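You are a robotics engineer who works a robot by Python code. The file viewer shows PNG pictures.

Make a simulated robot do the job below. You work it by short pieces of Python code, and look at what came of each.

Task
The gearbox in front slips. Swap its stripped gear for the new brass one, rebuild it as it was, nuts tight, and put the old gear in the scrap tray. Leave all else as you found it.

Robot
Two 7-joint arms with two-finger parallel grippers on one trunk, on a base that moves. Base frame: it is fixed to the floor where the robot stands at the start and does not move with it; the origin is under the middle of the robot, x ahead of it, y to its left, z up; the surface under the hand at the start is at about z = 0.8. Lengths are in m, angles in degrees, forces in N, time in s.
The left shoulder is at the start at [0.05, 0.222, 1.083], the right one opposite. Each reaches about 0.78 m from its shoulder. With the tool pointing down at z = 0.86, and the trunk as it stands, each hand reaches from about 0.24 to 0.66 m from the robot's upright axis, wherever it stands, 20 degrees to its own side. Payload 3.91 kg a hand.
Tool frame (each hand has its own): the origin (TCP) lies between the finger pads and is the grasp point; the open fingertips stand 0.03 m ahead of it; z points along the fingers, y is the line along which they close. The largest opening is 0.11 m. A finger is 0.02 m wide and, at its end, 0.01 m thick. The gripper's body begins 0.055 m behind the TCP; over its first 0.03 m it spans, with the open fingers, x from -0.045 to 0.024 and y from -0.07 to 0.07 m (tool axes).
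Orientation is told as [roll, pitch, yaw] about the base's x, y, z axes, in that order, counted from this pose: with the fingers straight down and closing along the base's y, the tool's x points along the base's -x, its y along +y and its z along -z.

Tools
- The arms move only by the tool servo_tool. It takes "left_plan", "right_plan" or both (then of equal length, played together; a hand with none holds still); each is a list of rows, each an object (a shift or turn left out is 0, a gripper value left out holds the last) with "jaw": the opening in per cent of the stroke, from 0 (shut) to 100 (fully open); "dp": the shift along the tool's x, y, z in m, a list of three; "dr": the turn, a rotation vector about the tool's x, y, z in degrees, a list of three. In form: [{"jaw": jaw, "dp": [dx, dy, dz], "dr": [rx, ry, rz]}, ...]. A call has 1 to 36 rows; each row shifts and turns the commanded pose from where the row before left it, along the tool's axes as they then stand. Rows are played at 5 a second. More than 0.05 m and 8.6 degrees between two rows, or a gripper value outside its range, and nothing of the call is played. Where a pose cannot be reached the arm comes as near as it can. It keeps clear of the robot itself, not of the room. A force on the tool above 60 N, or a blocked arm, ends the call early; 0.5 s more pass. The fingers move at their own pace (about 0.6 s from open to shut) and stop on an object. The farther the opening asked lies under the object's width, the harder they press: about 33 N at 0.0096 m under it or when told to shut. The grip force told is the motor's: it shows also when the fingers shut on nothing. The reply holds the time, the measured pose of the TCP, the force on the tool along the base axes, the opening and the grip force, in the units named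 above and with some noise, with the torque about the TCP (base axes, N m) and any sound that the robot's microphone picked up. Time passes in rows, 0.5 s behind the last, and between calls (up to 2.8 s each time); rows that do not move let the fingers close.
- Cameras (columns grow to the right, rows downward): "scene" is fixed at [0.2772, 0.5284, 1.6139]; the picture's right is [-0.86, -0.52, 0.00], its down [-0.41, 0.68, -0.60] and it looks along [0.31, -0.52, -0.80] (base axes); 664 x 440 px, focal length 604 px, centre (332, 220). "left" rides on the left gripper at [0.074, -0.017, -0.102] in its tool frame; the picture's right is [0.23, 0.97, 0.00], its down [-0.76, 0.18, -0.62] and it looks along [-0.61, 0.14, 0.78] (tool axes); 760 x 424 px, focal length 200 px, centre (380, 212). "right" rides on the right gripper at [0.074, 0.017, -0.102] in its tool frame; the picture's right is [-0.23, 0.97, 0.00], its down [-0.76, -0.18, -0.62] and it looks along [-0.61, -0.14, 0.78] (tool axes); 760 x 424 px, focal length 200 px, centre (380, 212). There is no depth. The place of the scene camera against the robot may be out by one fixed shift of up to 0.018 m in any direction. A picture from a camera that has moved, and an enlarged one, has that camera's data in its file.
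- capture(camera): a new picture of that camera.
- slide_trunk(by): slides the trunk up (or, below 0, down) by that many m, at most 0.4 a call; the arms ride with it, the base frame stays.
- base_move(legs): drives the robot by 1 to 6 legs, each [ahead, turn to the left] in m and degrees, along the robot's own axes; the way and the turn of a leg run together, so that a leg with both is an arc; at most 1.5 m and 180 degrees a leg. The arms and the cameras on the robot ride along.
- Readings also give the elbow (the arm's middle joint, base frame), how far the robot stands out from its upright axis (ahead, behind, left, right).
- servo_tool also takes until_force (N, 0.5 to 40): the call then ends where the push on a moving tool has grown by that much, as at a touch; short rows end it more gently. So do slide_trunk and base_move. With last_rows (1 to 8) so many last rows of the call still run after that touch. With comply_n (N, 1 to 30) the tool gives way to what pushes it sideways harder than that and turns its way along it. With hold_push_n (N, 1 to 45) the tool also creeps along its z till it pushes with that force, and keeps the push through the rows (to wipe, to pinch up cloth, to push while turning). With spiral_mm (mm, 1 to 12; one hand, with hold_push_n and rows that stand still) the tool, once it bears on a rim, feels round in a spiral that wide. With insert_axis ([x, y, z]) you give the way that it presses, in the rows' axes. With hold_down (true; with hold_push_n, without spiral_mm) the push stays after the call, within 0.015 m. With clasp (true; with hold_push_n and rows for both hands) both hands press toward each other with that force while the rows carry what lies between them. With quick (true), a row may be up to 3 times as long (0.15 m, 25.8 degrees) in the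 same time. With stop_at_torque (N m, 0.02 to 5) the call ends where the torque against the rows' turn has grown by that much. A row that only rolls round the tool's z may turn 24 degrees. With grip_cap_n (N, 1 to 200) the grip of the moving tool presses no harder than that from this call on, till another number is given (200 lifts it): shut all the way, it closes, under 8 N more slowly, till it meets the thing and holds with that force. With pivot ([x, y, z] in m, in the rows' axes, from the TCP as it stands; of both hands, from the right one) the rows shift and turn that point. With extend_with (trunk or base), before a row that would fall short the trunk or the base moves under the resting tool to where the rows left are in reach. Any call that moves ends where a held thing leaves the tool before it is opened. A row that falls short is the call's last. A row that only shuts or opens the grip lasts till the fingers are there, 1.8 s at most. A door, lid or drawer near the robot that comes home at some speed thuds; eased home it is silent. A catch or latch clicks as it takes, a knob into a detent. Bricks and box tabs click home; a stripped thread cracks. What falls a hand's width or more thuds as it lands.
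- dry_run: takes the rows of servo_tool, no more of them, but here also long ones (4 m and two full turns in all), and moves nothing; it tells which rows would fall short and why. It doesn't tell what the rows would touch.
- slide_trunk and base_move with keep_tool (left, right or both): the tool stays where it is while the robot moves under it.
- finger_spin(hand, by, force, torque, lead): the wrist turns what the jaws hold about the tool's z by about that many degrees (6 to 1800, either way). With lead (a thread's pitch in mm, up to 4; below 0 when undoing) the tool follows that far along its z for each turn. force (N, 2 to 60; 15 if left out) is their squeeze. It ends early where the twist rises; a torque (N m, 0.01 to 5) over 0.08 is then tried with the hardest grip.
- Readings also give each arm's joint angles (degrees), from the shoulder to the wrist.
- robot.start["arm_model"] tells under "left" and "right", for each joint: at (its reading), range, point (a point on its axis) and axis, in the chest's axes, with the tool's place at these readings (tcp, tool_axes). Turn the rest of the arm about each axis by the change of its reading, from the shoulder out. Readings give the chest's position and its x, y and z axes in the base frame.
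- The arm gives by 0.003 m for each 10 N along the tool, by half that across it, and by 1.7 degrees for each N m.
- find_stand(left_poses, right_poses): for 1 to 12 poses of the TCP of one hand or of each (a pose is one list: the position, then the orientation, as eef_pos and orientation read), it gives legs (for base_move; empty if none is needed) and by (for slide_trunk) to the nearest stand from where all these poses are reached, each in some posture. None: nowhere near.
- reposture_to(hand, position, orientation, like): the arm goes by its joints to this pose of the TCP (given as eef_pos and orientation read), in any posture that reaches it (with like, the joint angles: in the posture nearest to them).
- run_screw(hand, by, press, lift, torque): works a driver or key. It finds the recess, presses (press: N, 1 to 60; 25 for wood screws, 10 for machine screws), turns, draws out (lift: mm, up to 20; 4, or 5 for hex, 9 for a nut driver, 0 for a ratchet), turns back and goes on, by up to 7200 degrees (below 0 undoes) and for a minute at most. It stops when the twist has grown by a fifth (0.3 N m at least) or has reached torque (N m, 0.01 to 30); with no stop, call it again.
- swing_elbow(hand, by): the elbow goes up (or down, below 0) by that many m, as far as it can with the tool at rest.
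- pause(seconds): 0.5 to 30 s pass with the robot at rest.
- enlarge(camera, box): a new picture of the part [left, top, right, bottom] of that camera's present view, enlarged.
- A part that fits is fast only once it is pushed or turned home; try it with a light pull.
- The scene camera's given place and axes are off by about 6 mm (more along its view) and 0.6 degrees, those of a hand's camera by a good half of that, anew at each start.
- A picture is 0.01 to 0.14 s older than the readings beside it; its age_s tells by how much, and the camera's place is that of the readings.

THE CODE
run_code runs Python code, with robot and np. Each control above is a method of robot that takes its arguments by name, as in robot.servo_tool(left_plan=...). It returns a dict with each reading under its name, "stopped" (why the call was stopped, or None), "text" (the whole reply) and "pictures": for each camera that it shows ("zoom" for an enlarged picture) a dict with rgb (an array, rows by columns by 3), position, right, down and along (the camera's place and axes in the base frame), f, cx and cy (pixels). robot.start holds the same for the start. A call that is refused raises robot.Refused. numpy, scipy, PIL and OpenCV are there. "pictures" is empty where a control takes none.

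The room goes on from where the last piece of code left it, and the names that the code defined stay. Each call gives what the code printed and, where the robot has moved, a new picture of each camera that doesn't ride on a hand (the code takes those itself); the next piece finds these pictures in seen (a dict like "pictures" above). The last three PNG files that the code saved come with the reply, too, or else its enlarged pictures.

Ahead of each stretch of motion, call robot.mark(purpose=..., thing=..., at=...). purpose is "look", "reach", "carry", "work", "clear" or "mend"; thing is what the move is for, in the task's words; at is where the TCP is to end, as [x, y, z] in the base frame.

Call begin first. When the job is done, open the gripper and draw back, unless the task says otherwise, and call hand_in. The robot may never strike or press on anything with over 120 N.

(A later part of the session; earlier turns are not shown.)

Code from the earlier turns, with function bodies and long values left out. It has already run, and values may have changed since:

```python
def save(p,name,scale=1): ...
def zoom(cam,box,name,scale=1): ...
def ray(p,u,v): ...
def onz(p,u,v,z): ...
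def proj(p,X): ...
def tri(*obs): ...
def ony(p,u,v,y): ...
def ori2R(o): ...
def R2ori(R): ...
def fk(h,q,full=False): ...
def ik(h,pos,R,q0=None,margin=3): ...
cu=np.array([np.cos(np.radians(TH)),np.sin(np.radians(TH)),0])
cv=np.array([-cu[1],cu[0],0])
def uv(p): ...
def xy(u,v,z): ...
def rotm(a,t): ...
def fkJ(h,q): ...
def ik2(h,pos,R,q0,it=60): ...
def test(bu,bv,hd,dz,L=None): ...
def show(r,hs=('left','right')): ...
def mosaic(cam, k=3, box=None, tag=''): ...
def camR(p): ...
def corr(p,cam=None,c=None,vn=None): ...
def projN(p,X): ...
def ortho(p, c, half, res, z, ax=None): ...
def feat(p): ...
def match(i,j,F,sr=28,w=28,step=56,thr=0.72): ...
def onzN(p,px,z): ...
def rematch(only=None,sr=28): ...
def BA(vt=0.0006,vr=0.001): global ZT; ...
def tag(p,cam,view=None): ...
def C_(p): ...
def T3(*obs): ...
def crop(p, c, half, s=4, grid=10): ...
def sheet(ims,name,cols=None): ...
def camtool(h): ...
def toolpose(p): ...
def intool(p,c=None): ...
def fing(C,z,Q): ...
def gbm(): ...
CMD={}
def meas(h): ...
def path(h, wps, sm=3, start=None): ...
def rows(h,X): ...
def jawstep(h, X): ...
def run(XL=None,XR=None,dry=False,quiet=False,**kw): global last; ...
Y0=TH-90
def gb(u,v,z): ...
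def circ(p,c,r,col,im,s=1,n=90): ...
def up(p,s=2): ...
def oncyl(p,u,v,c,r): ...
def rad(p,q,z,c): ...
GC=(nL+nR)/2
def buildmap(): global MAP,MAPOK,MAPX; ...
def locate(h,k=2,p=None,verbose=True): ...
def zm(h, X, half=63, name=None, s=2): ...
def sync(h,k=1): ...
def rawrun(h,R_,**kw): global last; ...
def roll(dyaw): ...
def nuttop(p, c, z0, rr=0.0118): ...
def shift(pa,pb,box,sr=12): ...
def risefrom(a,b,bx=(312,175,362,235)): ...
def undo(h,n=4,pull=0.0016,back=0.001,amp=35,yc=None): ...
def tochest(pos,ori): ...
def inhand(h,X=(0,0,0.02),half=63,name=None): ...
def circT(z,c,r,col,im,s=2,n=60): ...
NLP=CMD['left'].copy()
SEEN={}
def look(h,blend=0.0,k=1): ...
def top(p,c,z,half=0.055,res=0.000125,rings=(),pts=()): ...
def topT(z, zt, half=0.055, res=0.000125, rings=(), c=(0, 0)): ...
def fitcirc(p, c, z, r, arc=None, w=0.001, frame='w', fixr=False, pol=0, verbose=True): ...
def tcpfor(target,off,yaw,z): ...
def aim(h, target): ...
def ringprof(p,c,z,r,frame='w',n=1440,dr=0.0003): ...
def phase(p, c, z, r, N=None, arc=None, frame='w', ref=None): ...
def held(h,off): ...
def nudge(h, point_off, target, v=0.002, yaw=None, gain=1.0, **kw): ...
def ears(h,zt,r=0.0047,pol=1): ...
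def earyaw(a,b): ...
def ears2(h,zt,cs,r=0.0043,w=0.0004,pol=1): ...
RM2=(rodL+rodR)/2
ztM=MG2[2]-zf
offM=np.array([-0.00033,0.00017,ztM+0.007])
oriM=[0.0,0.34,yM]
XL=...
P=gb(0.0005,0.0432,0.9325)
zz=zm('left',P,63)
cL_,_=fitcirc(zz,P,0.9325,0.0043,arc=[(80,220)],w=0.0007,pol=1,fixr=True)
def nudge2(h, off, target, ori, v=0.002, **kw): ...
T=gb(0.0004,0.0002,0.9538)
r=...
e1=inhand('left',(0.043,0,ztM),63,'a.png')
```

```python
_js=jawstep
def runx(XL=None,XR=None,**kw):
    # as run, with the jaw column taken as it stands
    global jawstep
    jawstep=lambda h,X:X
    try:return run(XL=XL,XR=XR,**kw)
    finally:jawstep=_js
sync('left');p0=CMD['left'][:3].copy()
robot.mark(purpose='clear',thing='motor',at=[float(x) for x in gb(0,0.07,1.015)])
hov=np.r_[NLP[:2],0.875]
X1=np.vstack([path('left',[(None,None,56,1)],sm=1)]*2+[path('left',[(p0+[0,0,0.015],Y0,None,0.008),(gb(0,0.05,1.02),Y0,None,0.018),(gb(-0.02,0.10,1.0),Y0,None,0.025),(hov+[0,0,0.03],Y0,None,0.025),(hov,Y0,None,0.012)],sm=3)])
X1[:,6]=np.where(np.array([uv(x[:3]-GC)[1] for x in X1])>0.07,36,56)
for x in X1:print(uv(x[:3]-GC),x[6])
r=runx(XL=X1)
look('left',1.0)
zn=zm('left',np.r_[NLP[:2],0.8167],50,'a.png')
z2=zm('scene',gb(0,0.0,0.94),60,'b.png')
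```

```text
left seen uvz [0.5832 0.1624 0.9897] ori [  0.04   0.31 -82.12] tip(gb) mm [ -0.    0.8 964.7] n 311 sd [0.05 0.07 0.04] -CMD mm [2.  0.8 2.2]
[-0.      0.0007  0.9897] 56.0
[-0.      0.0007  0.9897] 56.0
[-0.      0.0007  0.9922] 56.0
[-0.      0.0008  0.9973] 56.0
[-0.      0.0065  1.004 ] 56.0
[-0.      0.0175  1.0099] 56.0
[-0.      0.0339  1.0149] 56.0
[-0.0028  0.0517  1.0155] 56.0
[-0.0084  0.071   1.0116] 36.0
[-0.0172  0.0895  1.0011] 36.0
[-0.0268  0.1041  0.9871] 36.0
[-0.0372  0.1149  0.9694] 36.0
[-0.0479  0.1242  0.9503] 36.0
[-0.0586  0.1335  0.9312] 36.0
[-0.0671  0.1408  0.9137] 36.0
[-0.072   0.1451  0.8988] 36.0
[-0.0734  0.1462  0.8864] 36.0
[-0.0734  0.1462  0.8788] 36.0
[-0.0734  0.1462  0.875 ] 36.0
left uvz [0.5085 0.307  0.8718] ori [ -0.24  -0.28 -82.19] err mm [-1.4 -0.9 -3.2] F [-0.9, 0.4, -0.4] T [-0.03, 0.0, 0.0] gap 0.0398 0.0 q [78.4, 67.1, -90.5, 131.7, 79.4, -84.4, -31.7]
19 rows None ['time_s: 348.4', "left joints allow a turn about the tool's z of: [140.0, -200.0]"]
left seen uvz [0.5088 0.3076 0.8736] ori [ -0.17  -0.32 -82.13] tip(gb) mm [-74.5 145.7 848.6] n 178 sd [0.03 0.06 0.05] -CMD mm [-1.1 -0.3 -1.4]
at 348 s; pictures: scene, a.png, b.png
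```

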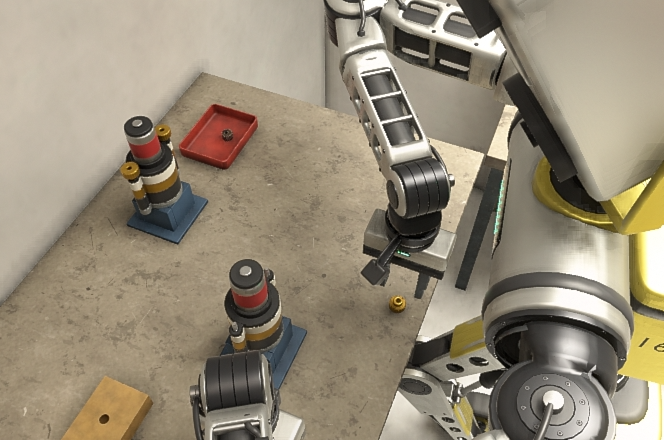

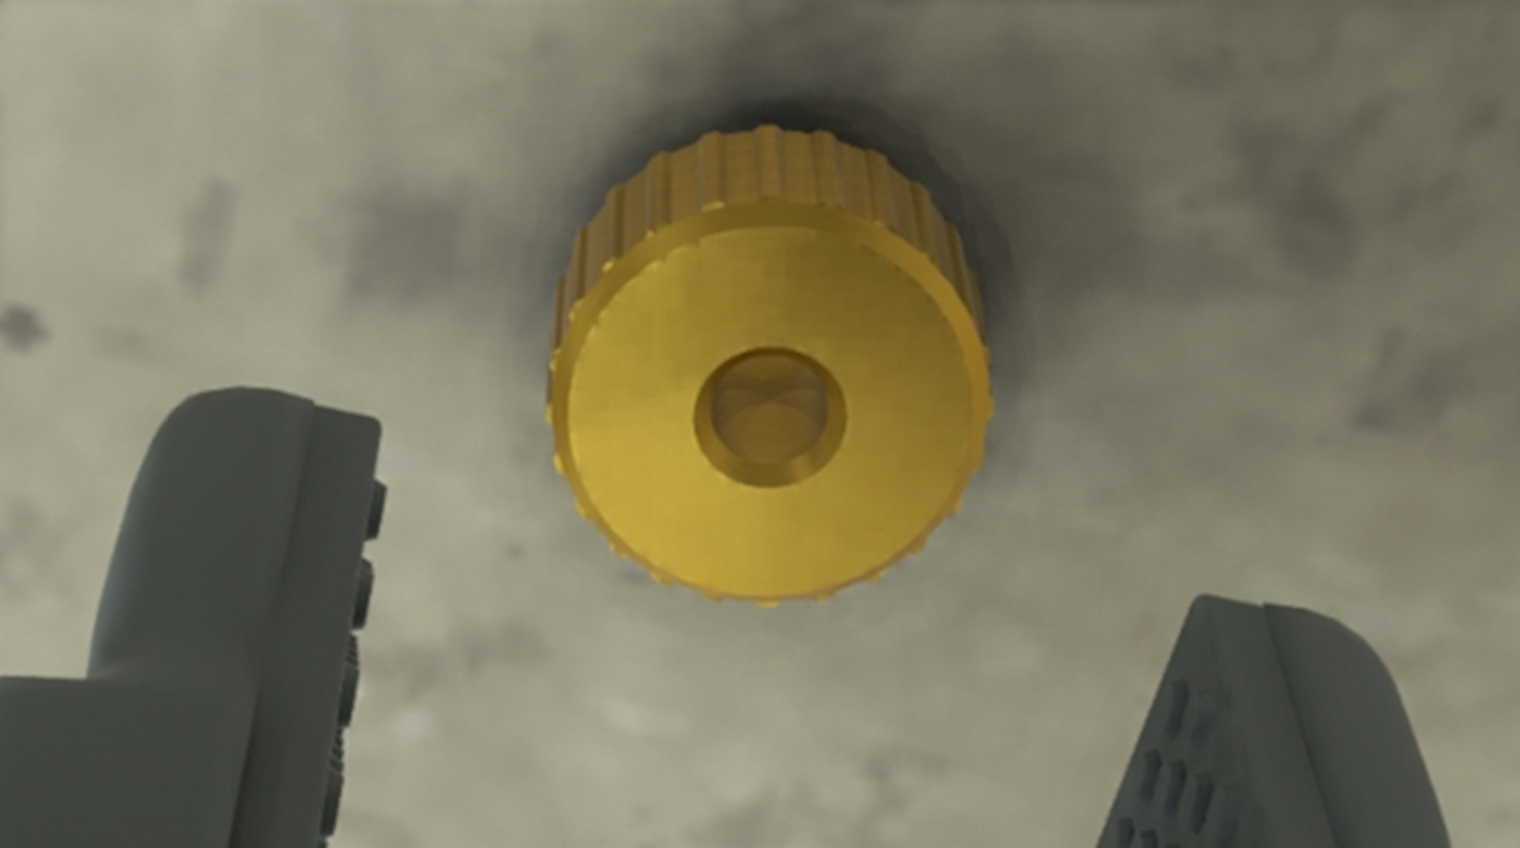

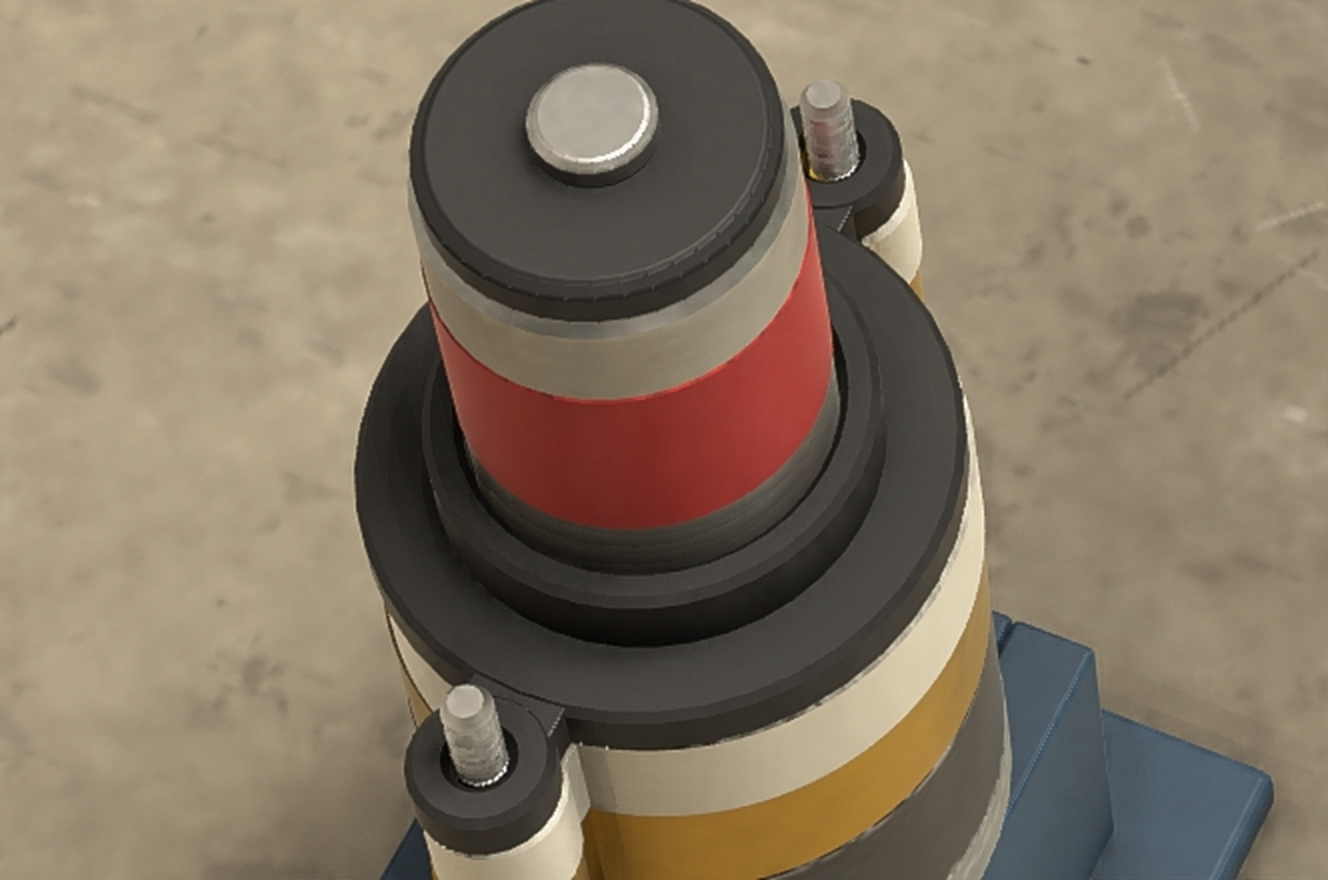

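```python
P=onz(corr(zn),770/2,417/2,0.8167)
cn,_=fitcirc(zn,P,0.8167,0.0044,w=0.0008,pol=1);print(uv(cn))
gN=np.r_[cn[:2],0.8325]
robot.mark(purpose='reach',thing='nut',at=[float(x) for x in gN])
r=run(XL=path('left',[(gN+[0,0,0.02],[0,0,Y0+12],None,0.008),(gN+[0,0,0.002],[0,0,Y0+12],None,0.005)],sm=2));assert not r['stopped']
look('left',0)
zn=zm('left',cn,50,'a.png');cn2,_=fitcirc(zn,cn,0.8167,0.0044,w=0.0008,pol=1);print(uv(cn2))
```

```text
circle [-72.92 146.67 816.7 ] r 4.37 inl 0.99
[0.5103 0.3083 0.8167]
left uvz [0.5133 0.3068 0.8329] ori [  0.12   0.3  -70.23] err mm [ 2.9 -1.5 -1.6] F [0.2, 0.0, 0.7] T [0.01, 0.0, 0.01] gap 0.0398 0.2 q [72.9, 65.2, -92.8, 128.8, 72.7, -80.5, -19.7]
8 rows None ['time_s: 350.3', "left joints allow a turn about the tool's z of: [150.0, -190.0]"]
left seen uvz [0.5122 0.3081 0.8346] ori [  0.06   0.23 -70.25] tip(gb) mm [-71.1 146.5 809.6] n 117 sd [0.03 0.06 0.05] -CMD mm [ 1.9 -0.3  0.1]
circle [-72.84 146.63 816.7 ] r 4.38 inl 0.58
[0.5104 0.3083 0.8167]
at 350 s; pictures: scene, a.png
```

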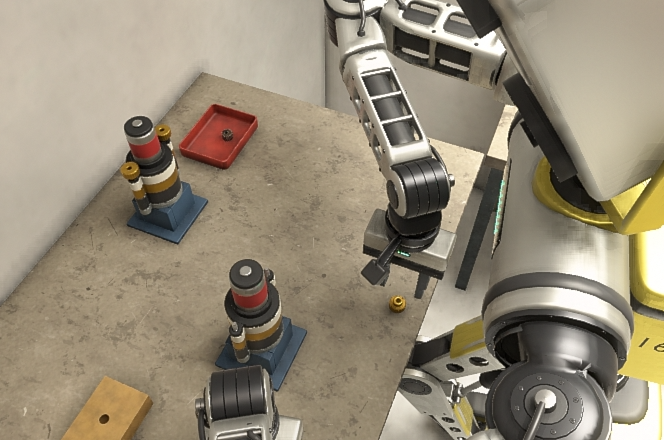

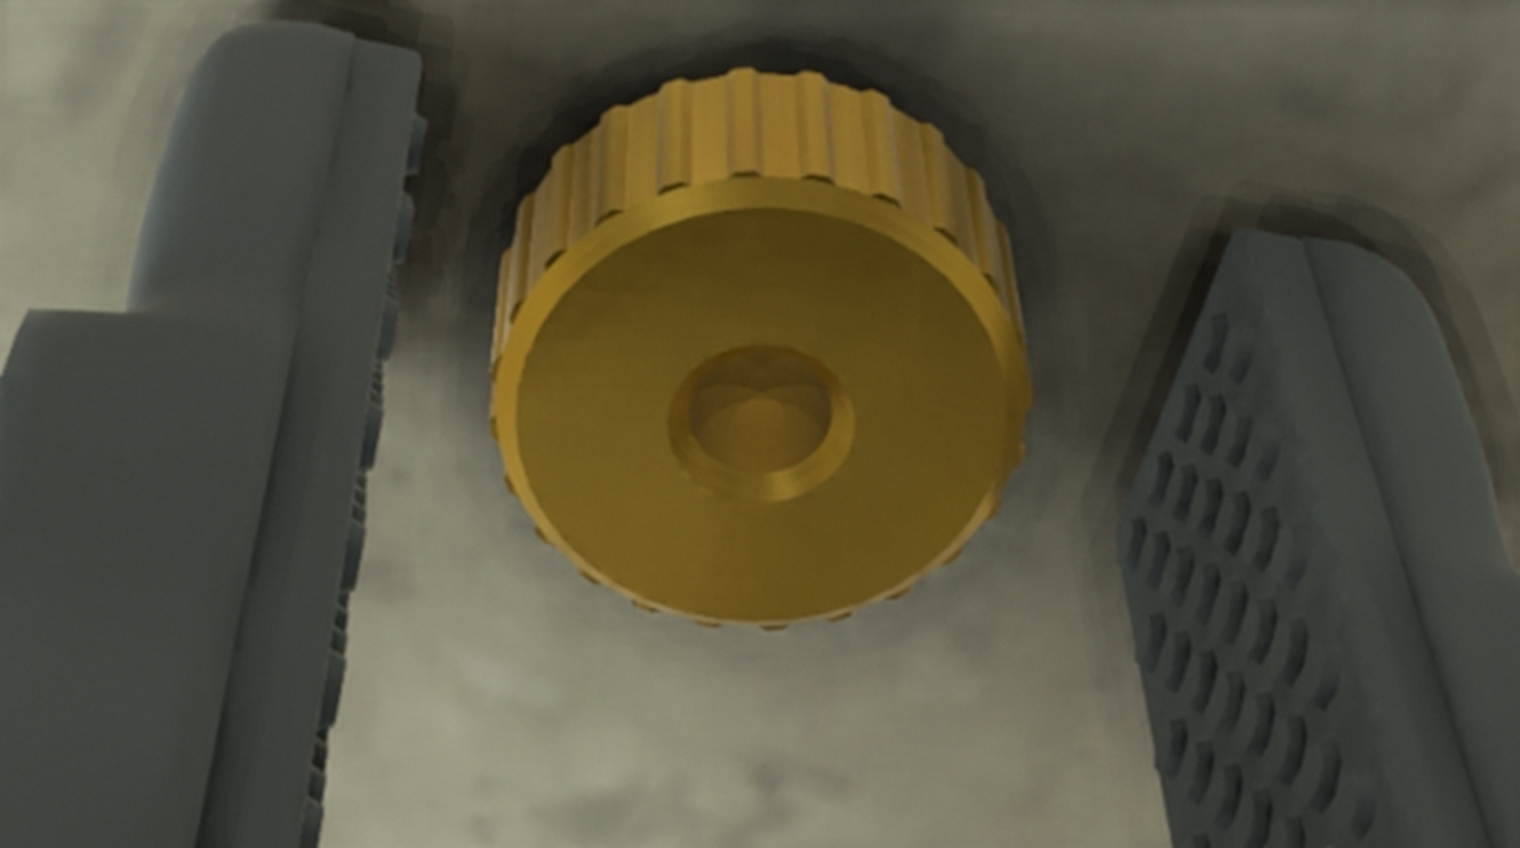

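```python
gN=np.r_[cn2[:2],0.8332]
r=nudge2('left',[0,0.00017,0],gN,[0,0,Y0+12],v=0.002);assert not r['stopped']
r=rawrun('left',[{'jaw':12},{}]);assert not r['stopped']
look('left',0);NG=SEEN['left'].copy();ztN=NG[2]-0.8167
n0=inhand('left',(0,0,ztN),50)
c0,_=fitcirc(n0,(0,0),ztN,0.0114,w=0.0012,frame='t',pol=1)
robot.mark(purpose='carry',thing='nut',at=[float(x) for x in np.r_[rodL[:2],0.978]])
r=run(XL=path('left',[(CMD['left'][:3]+[0,0,0.015],None,None,0.004)],sm=2));assert not r['stopped']
look('left',0)
n1=inhand('left',(0,0,ztN),50,'a.png')
c1,_=fitcirc(n1,c0,ztN,0.0114,w=0.0006,frame='t',pol=1)
topT(n1,ztN,0.02,0.00005,rings=((_,c1[0],c1[1]),(0.0044,c1[0],c1[1]))).save('e.png')
```

```text
left uvz [0.5094 0.3066 0.8318] ori [  0.11   0.26 -70.22] err mm [ 1.  -2.  -1.3] F [0.7, -0.1, 0.7] T [-0.02, -0.03, 0.01] gap 0.0398 0.1 q [72.7, 65.5, -92.9, 129.3, 72.3, -80.4, -19.5]
2 rows None ['time_s: 350.9', "left joints allow a turn about the tool's z of: [150.0, -190.0]"]
left seen uvz [0.5095 0.308  0.8338] ori [  0.09   0.23 -70.26] tip(gb) mm [-73.7 146.4 808.8] n 114 sd [0.03 0.06 0.05] -CMD mm [ 1.1 -0.6  0.7]
  held point [-73.56 146.34 833.77] wanted [-72.84 146.63 833.2 ]
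left 2 rows None F [0.6, 0.0, -0.5] mean [0.06, 0.14, 0.08] T [0.04, 0.01, 0.03] gap 0.024 32.9 ori [0.2, 0.0, -70.3] ['time_s: 351.7']
left seen uvz [0.5095 0.3081 0.8336] ori [  0.16  -0.07 -70.25] tip(gb) mm [-73.7 146.4 808.6] n 118 sd [0.03 0.06 0.05] -CMD mm [ 1.1 -0.5  0.6]
circle [-0.11  0.42 16.93] r 11.47 inl 0.84
left uvz [0.5085 0.3071 0.8464] ori [  0.09  -0.08 -70.27] err mm [ 0.1 -1.5 -1.6] F [-0.8, -0.7, -0.3] T [0.03, 0.0, -0.03] gap 0.024 32.9 q [74.0, 66.4, -91.5, 130.5, 74.4, -81.8, -19.6]
5 rows None ['time_s: 353.1', "left joints allow a turn about the tool's z of: [150.0, -190.0]"]
left seen uvz [0.5087 0.3082 0.8478] ori [  0.16  -0.09 -70.25] tip(gb) mm [-74.4 146.4 822.8] n 127 sd [0.03 0.06 0.05] -CMD mm [ 0.3 -0.4 -0.2]
circle [-0.11  0.42 16.93] r 11.47 inl 0.86
at 353 s; pictures: scene, a.png, e.png
```

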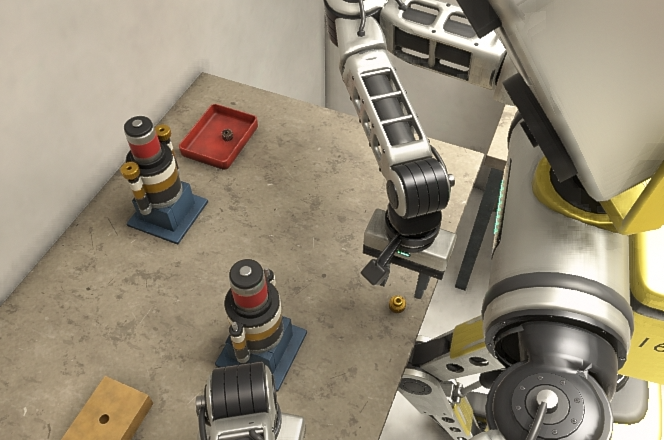

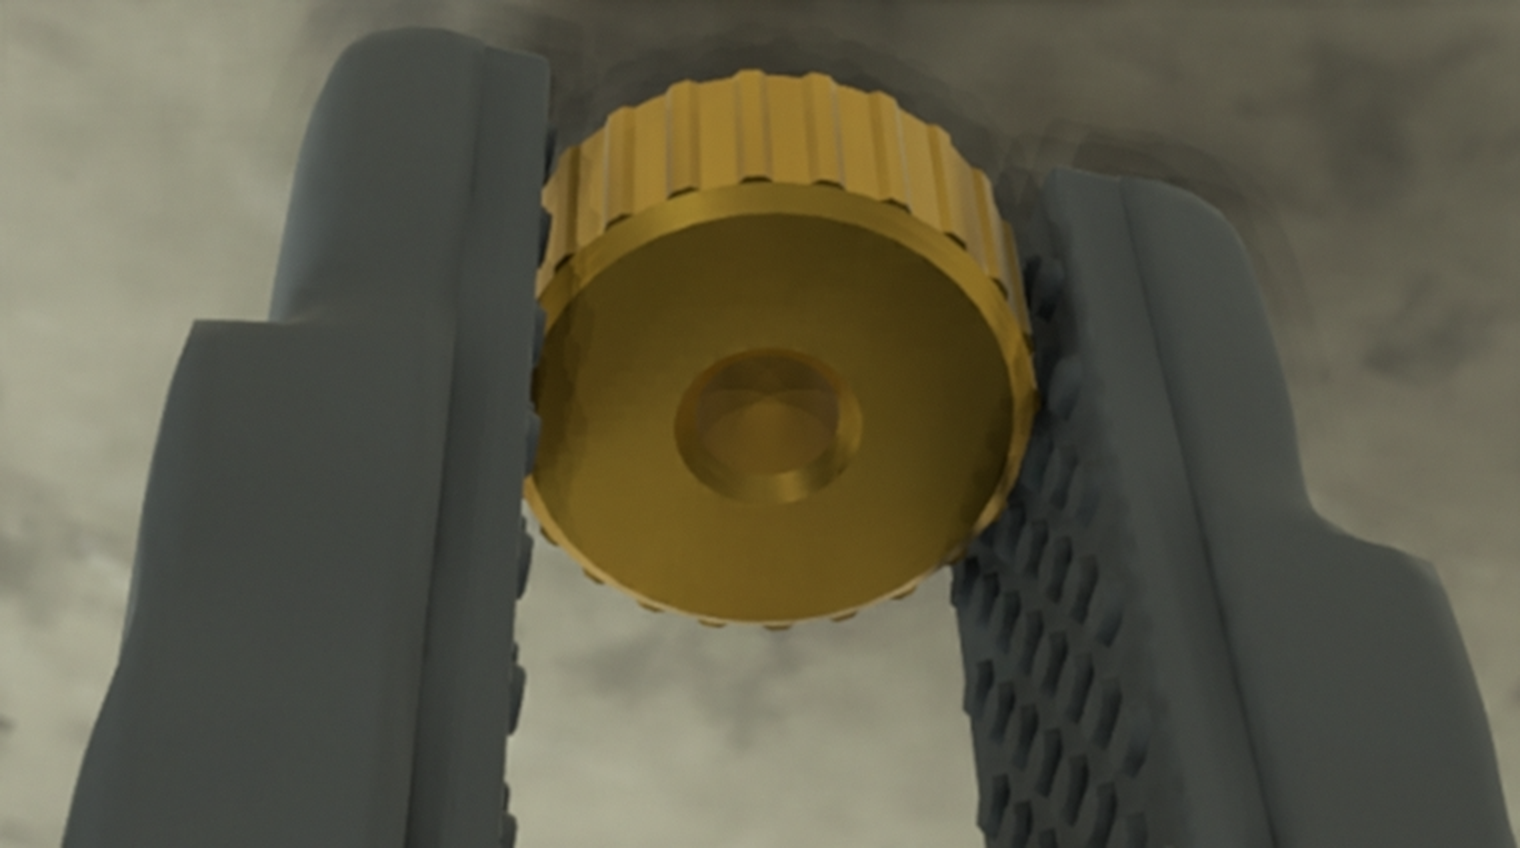

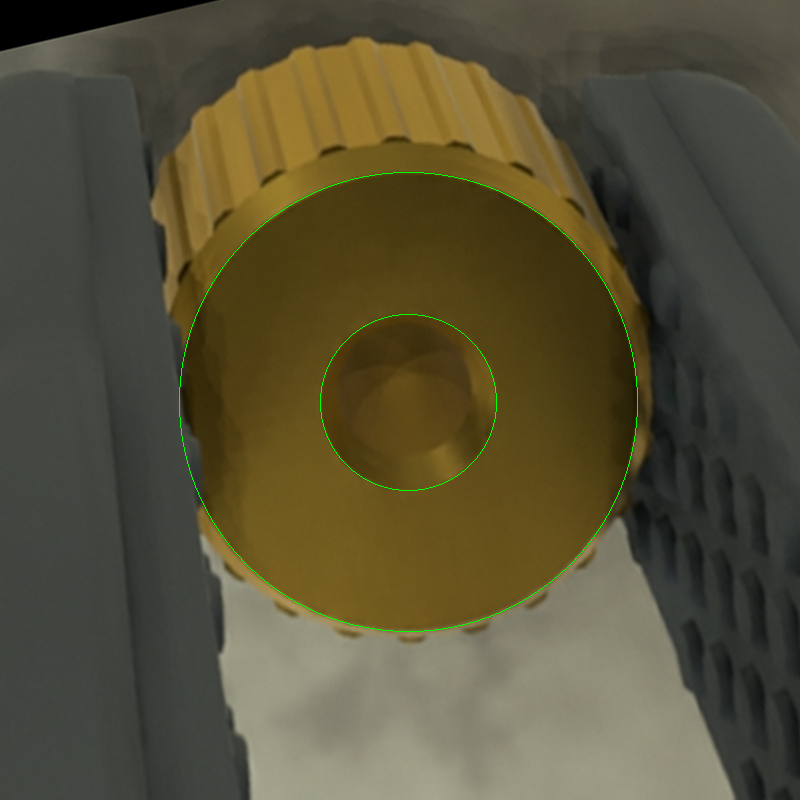

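```python
offN=np.array([c1[0],c1[1],ztN+0.0175])
YA=Y0+21
tL=rodL+cu*(-0.0001)+cv*0.0001;tL[2]=0.9518+0.005
pN=tL-ori2R([0,0,YA])@offN
XL=path('left',[(xy(0.515,0.305,0.89),None,None,0.012),(xy(0.555,0.255,0.985),None,None,0.02),(pN+[0,0,0.008],[0,0,YA],None,0.016),(pN,[0,0,YA],None,0.005)],sm=3)
r=run(XL=XL)
look('left',0)
print(uv(held('left',offN)-GC)*1e3, uv(tL-GC)*1e3)
n1=inhand('left',(0,0,ztN),50);c1b,_=fitcirc(n1,c1,ztN,0.0114,w=0.0006,frame='t',pol=1)
zz=zm('left',gb(0,0.043,0.95),63,'a.png')
z2=zm('scene',gb(0,0.02,0.95),50,'b.png')
```

```text
left uvz [0.5847 0.2047 0.9901] ori [  0.35   0.37 -61.45] err mm [ 1.1 -0.1 -1.1] F [0.7, -0.7, 0.0] T [-0.02, 0.0, -0.01] gap 0.0233 31.1 q [94.2, 39.1, -82.8, 114.5, 96.7, -97.8, -0.2]
17 rows None ['time_s: 356.7', "left joints allow a turn about the tool's z of: [170.0, -170.0]"]
left seen uvz [0.5841 0.2041 0.991 ] ori [  0.39   0.29 -61.5 ] tip(gb) mm [  0.9  42.6 966. ] n 363 sd [0.05 0.05 0.04] -CMD mm [ 0.5 -0.7 -0.2]
[  1.4138  42.6747 956.5721] [  0.7417  43.157  956.8   ]
circle [ 0.11  0.78 16.93] r 11.36 inl 0.52
at 357 s; pictures: scene, a.png, b.png
```

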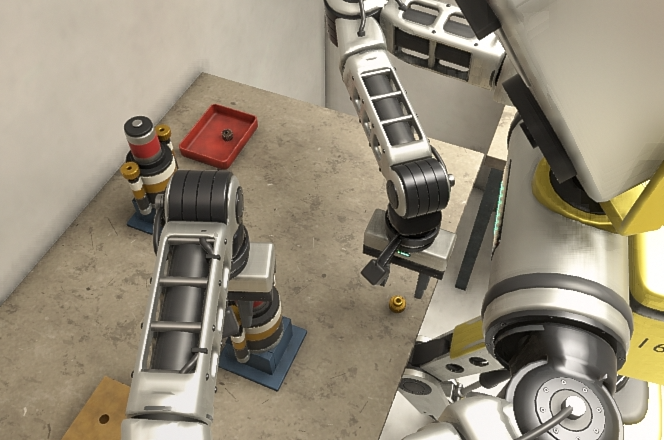

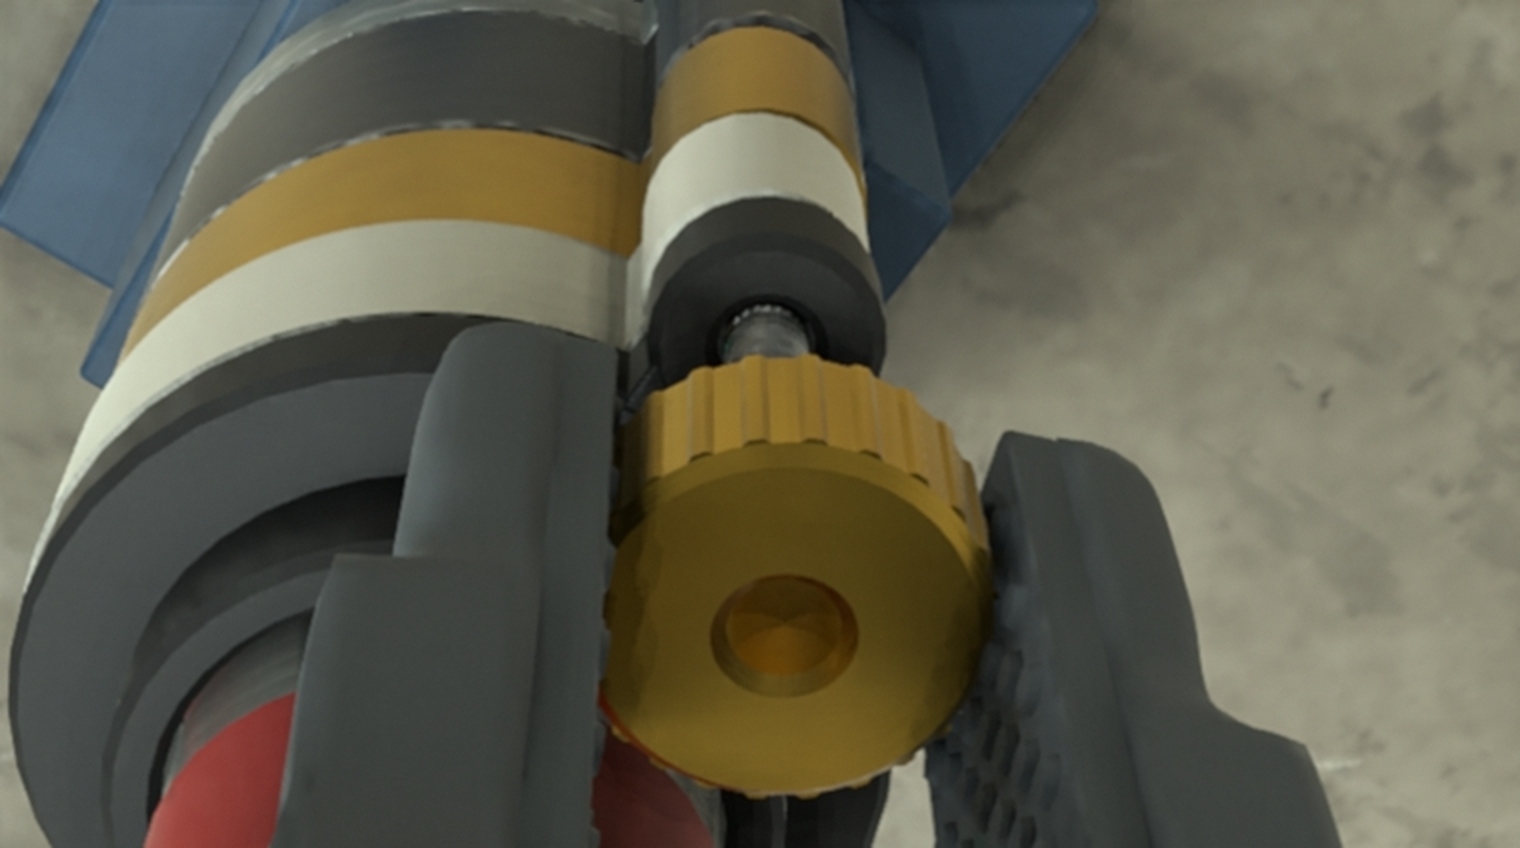

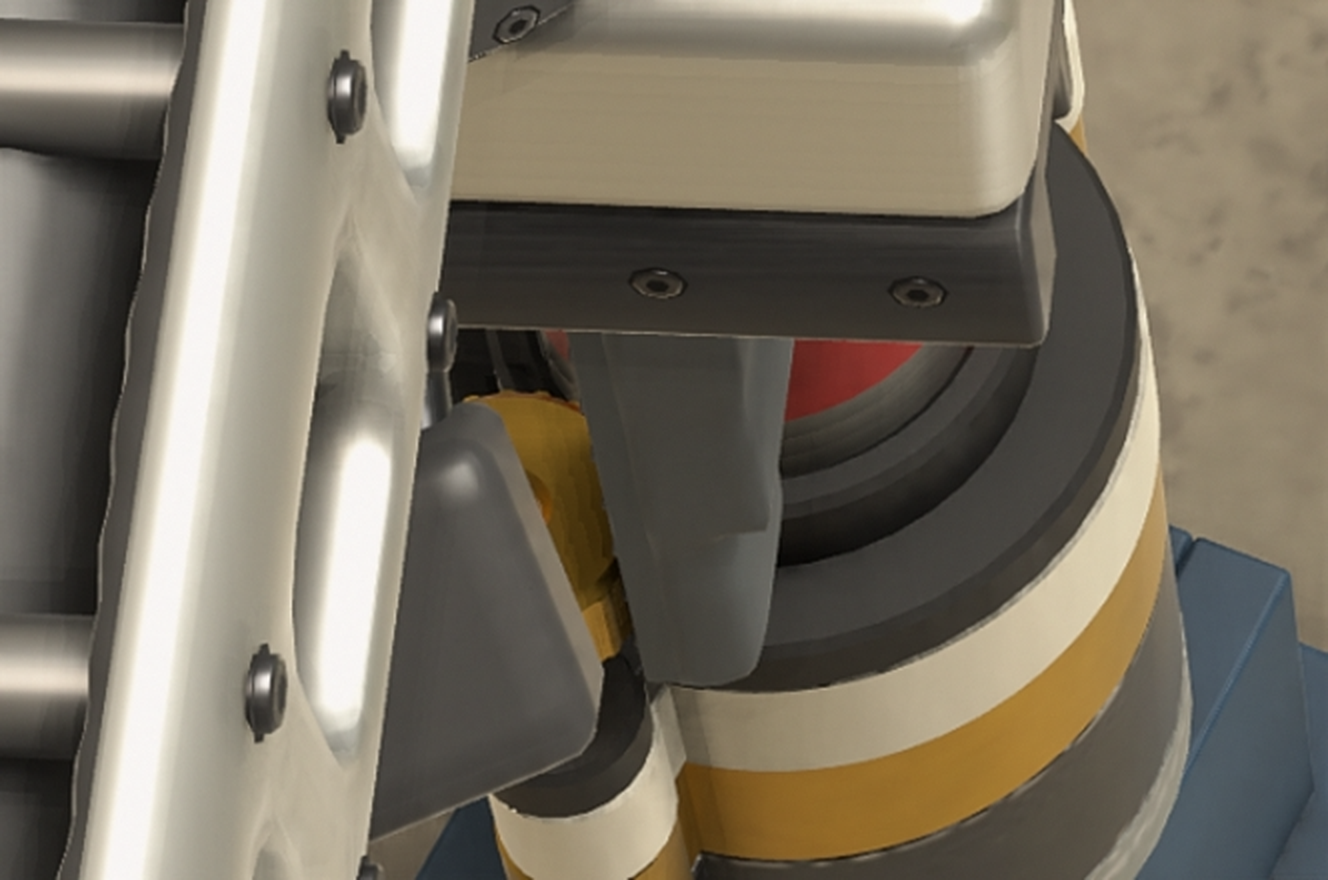

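```python
n2=inhand('left',(0,0,ztN),50,'a.png')
ch,rh=fitcirc(n2,c1b,ztN,0.0044,w=0.0008,frame='t',pol=0)
ch0,rh0=fitcirc(n0,c0,ztN,0.0044,w=0.0005,frame='t',pol=0)
sheet([topT(n0,ztN,0.02,0.00005,rings=((0.01147,c0[0],c0[1]),(0.0044,c0[0],c0[1]))),topT(n2,ztN,0.02,0.00005,rings=((0.01147,c0[0],c0[1]),(0.0044,c0[0],c0[1])))],'e.png')
```

```text
circle [-0.04  0.39 16.93] r 4.38 inl 1.0
circle [-0.12  0.43 16.93] r 4.39 inl 0.98
at 357 s; pictures: a.png, e.png
```

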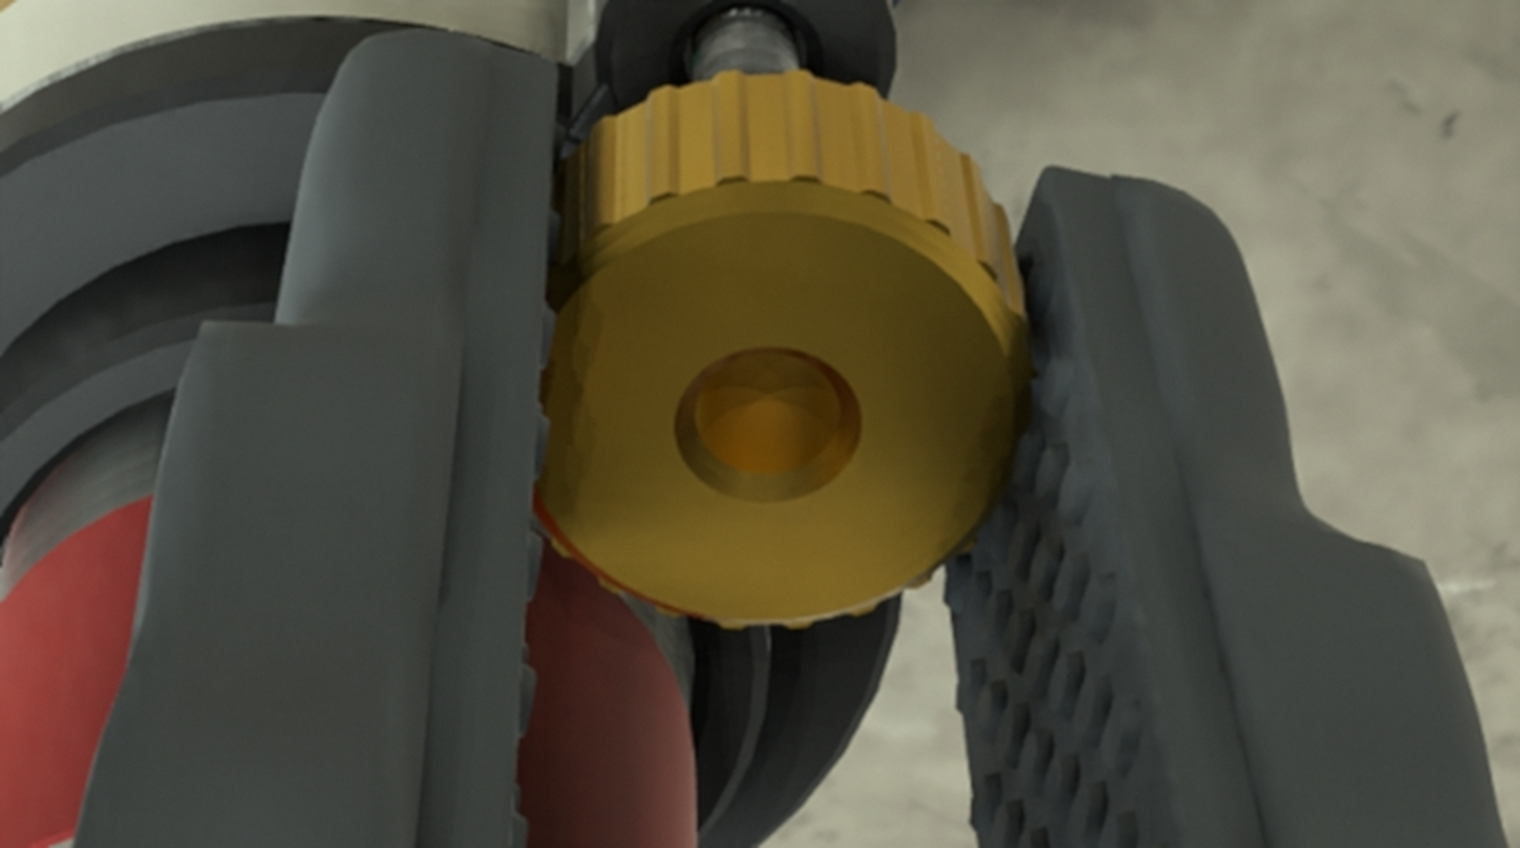

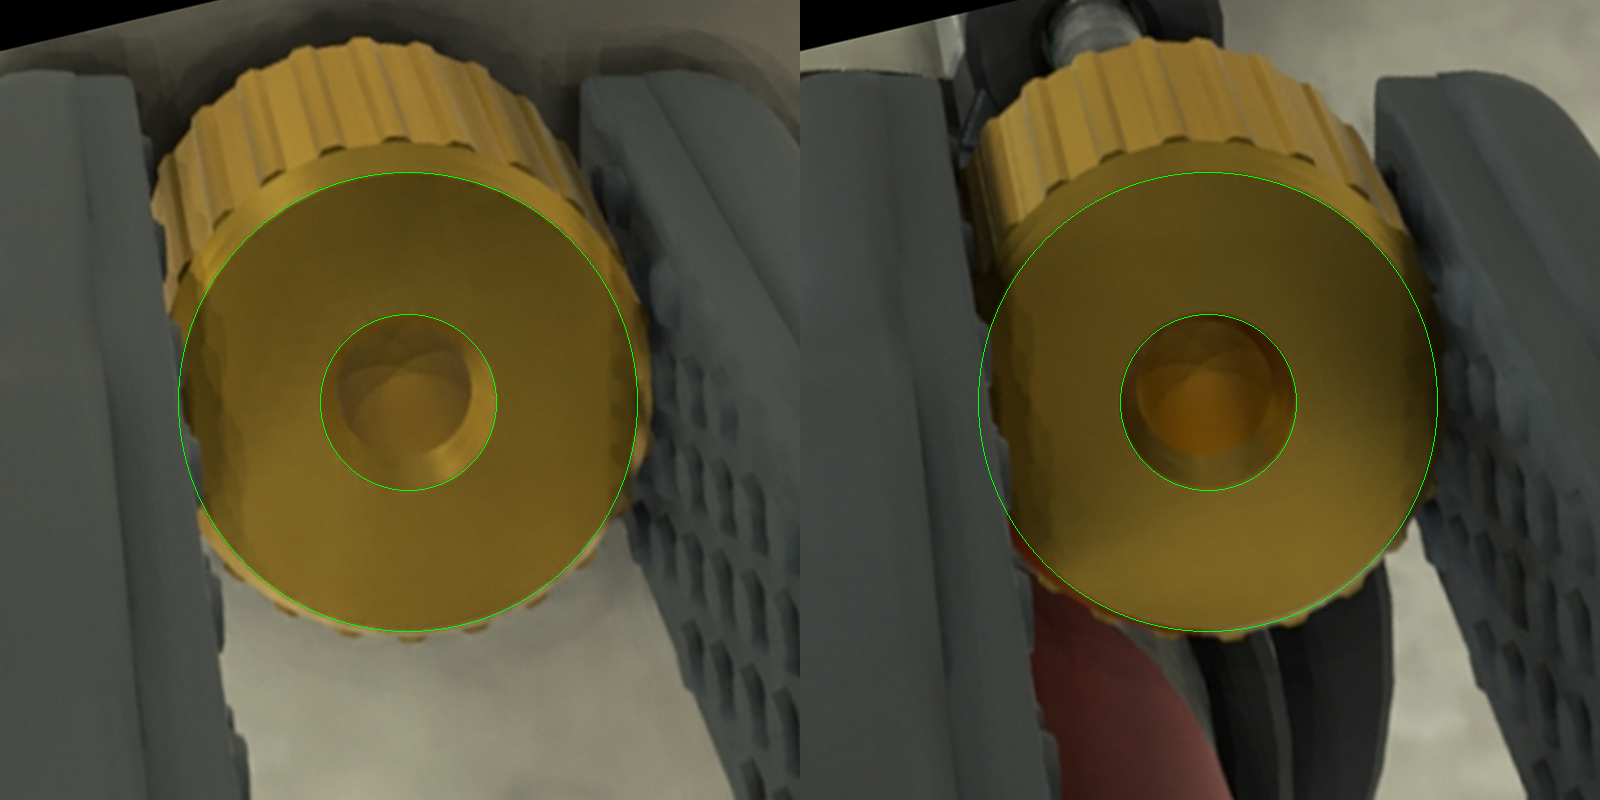

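```python
P=rodL.copy();cr,_=fitcirc(e1,P,0.9518,0.002,w=0.0006,pol=-1)
offN=np.array([ch[0],ch[1],ztN+0.0175])
tL=(cr+rodL)/2;tL[2]=0.953
r=nudge2('left',offN,tL,[0,0,YA],v=0.0018,until_force=4);assert not r['stopped']
e=np.linalg.norm((held('left',offN)-tL)[:2]);print(e)
if e<0.0007:
    tL[2]=0.9425
    r=nudge2('left',offN,tL,[0,0,YA],v=0.0012,until_force=3)
n2=inhand('left',(0,0,ztN),63,'a.png');ch_,rh=fitcirc(n2,ch,ztN,0.0044,w=0.0008,frame='t',pol=0)
```

```text
circle [  0.85  43.08 951.8 ] r 1.97 inl 0.88
left uvz [0.584  0.2056 0.9857] ori [ -0.14  -0.18 -60.94] err mm [ 0.8  0.3 -2. ] F [0.5, 0.1, 0.0] T [-0.03, 0.01, 0.0] gap 0.0233 31.4 q [93.6, 39.8, -82.7, 114.6, 96.6, -97.2, -0.2]
3 rows None ['time_s: 357.6', "left joints allow a turn about the tool's z of: [170.0, -170.0]"]
left seen uvz [0.5838 0.2057 0.9873] ori [ -0.12  -0.25 -60.96] tip(gb) mm [  0.6  43.9 962.3] n 359 sd [0.04 0.05 0.03] -CMD mm [ 0.6  0.4 -0.4]
  held point [  0.94  43.99 952.83] wanted [  0.85  43.07 953.  ]
0.0009298608886883095
circle [-0.04  0.39 16.93] r 4.38 inl 0.99
at 358 s; pictures: scene, a.png
```

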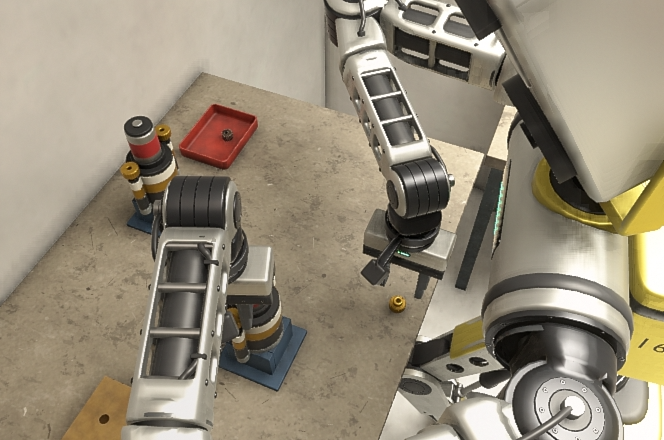

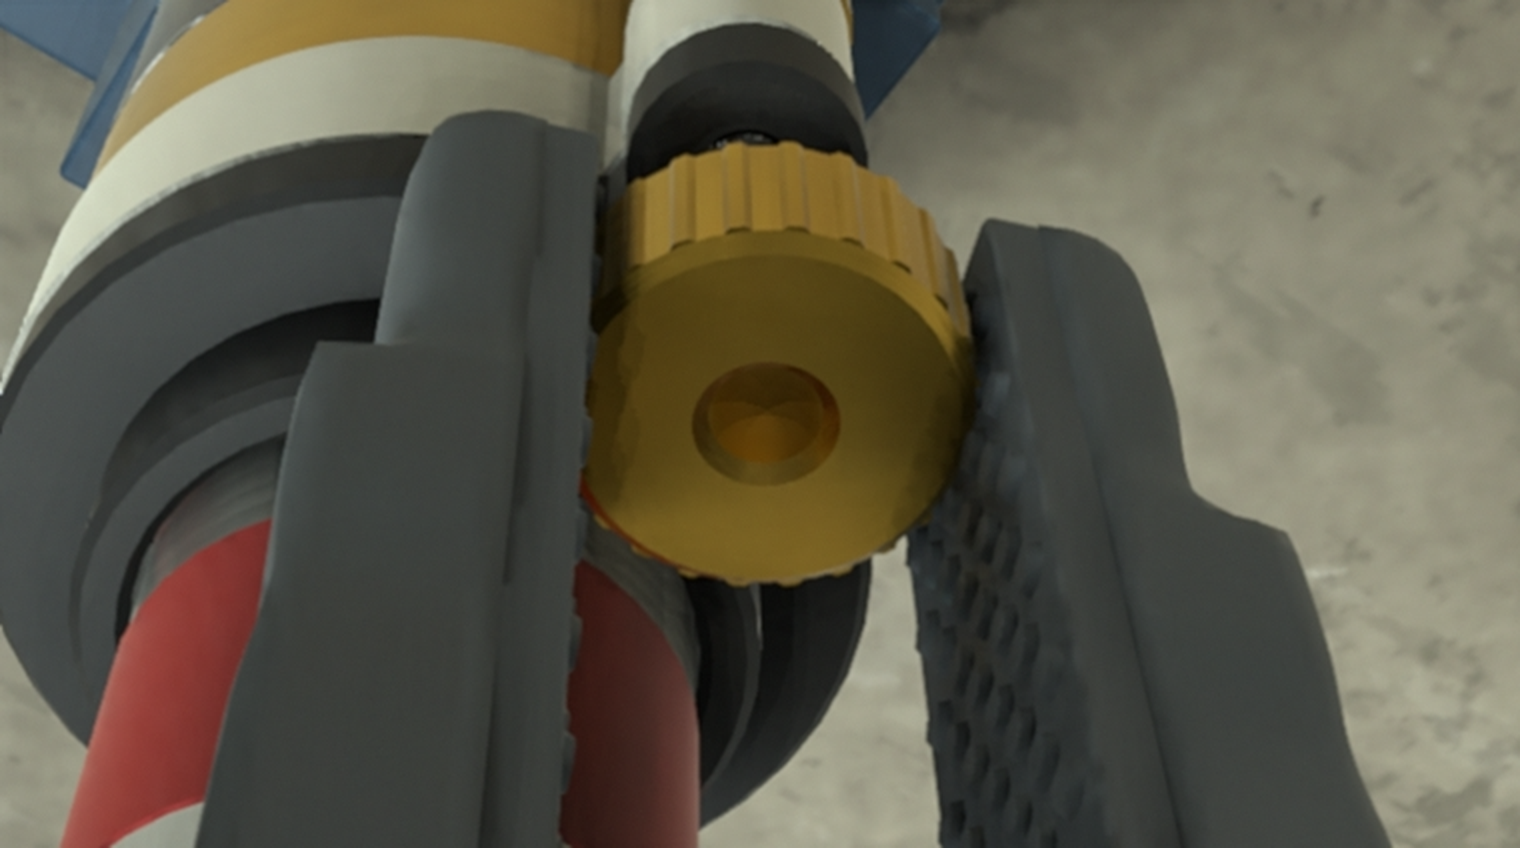

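```python
d=tL-held('left',offN);d[2]=0;d*=0.8
p0=CMD['left'][:3].copy()
r=run(XL=path('left',[(p0+d+[0,0,-0.0008],None,None,0.001),(p0+d+[0,0,-0.0105],None,None,0.0012)],sm=1),until_force=3)
look('left',1.0 if r['stopped'] else 0)
print(uv(held('left',offN)-GC)*1e3)
n2=inhand('left',(0,0,ztN),63,'a.png');ch_,rh=fitcirc(n2,ch,ztN,0.0044,w=0.0008,frame='t',pol=0)
```

```text
left uvz [0.5837 0.2042 0.9766] ori [  0.06  -0.07 -60.93] err mm [ 0.6 -0.4 -0.6] F [-0.6, 3.3, -2.4] T [0.02, -0.04, 0.04] gap 0.0233 31.1 q [92.6, 39.6, -83.4, 115.0, 95.3, -96.5, 0.2]
10 rows stopped in row 10 (left hand): the force on the tool changed by as much as was asked; the commanded pose now lies on the row's line, as far along as the tool got ['time_s: 360.0', "left joints allow a turn about the tool's z of: [170.0, -170.0]", "stopped in row 10 (left hand): the force on the tool changed by as much as was asked; the commanded pose now lies on the row's line, as far along as the tool got"]
left seen uvz [0.5836 0.2044 0.9781] ori [ -0.    -0.11 -60.92] tip(gb) mm [  0.3  42.7 953.1] n 344 sd [0.04 0.05 0.03] -CMD mm [-0.1  0.2  1.5]
[  0.7227  42.8062 943.6414]
circle [-0.05  0.4  16.93] r 4.38 inl 0.74
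at 360 s; pictures: scene, a.png
```

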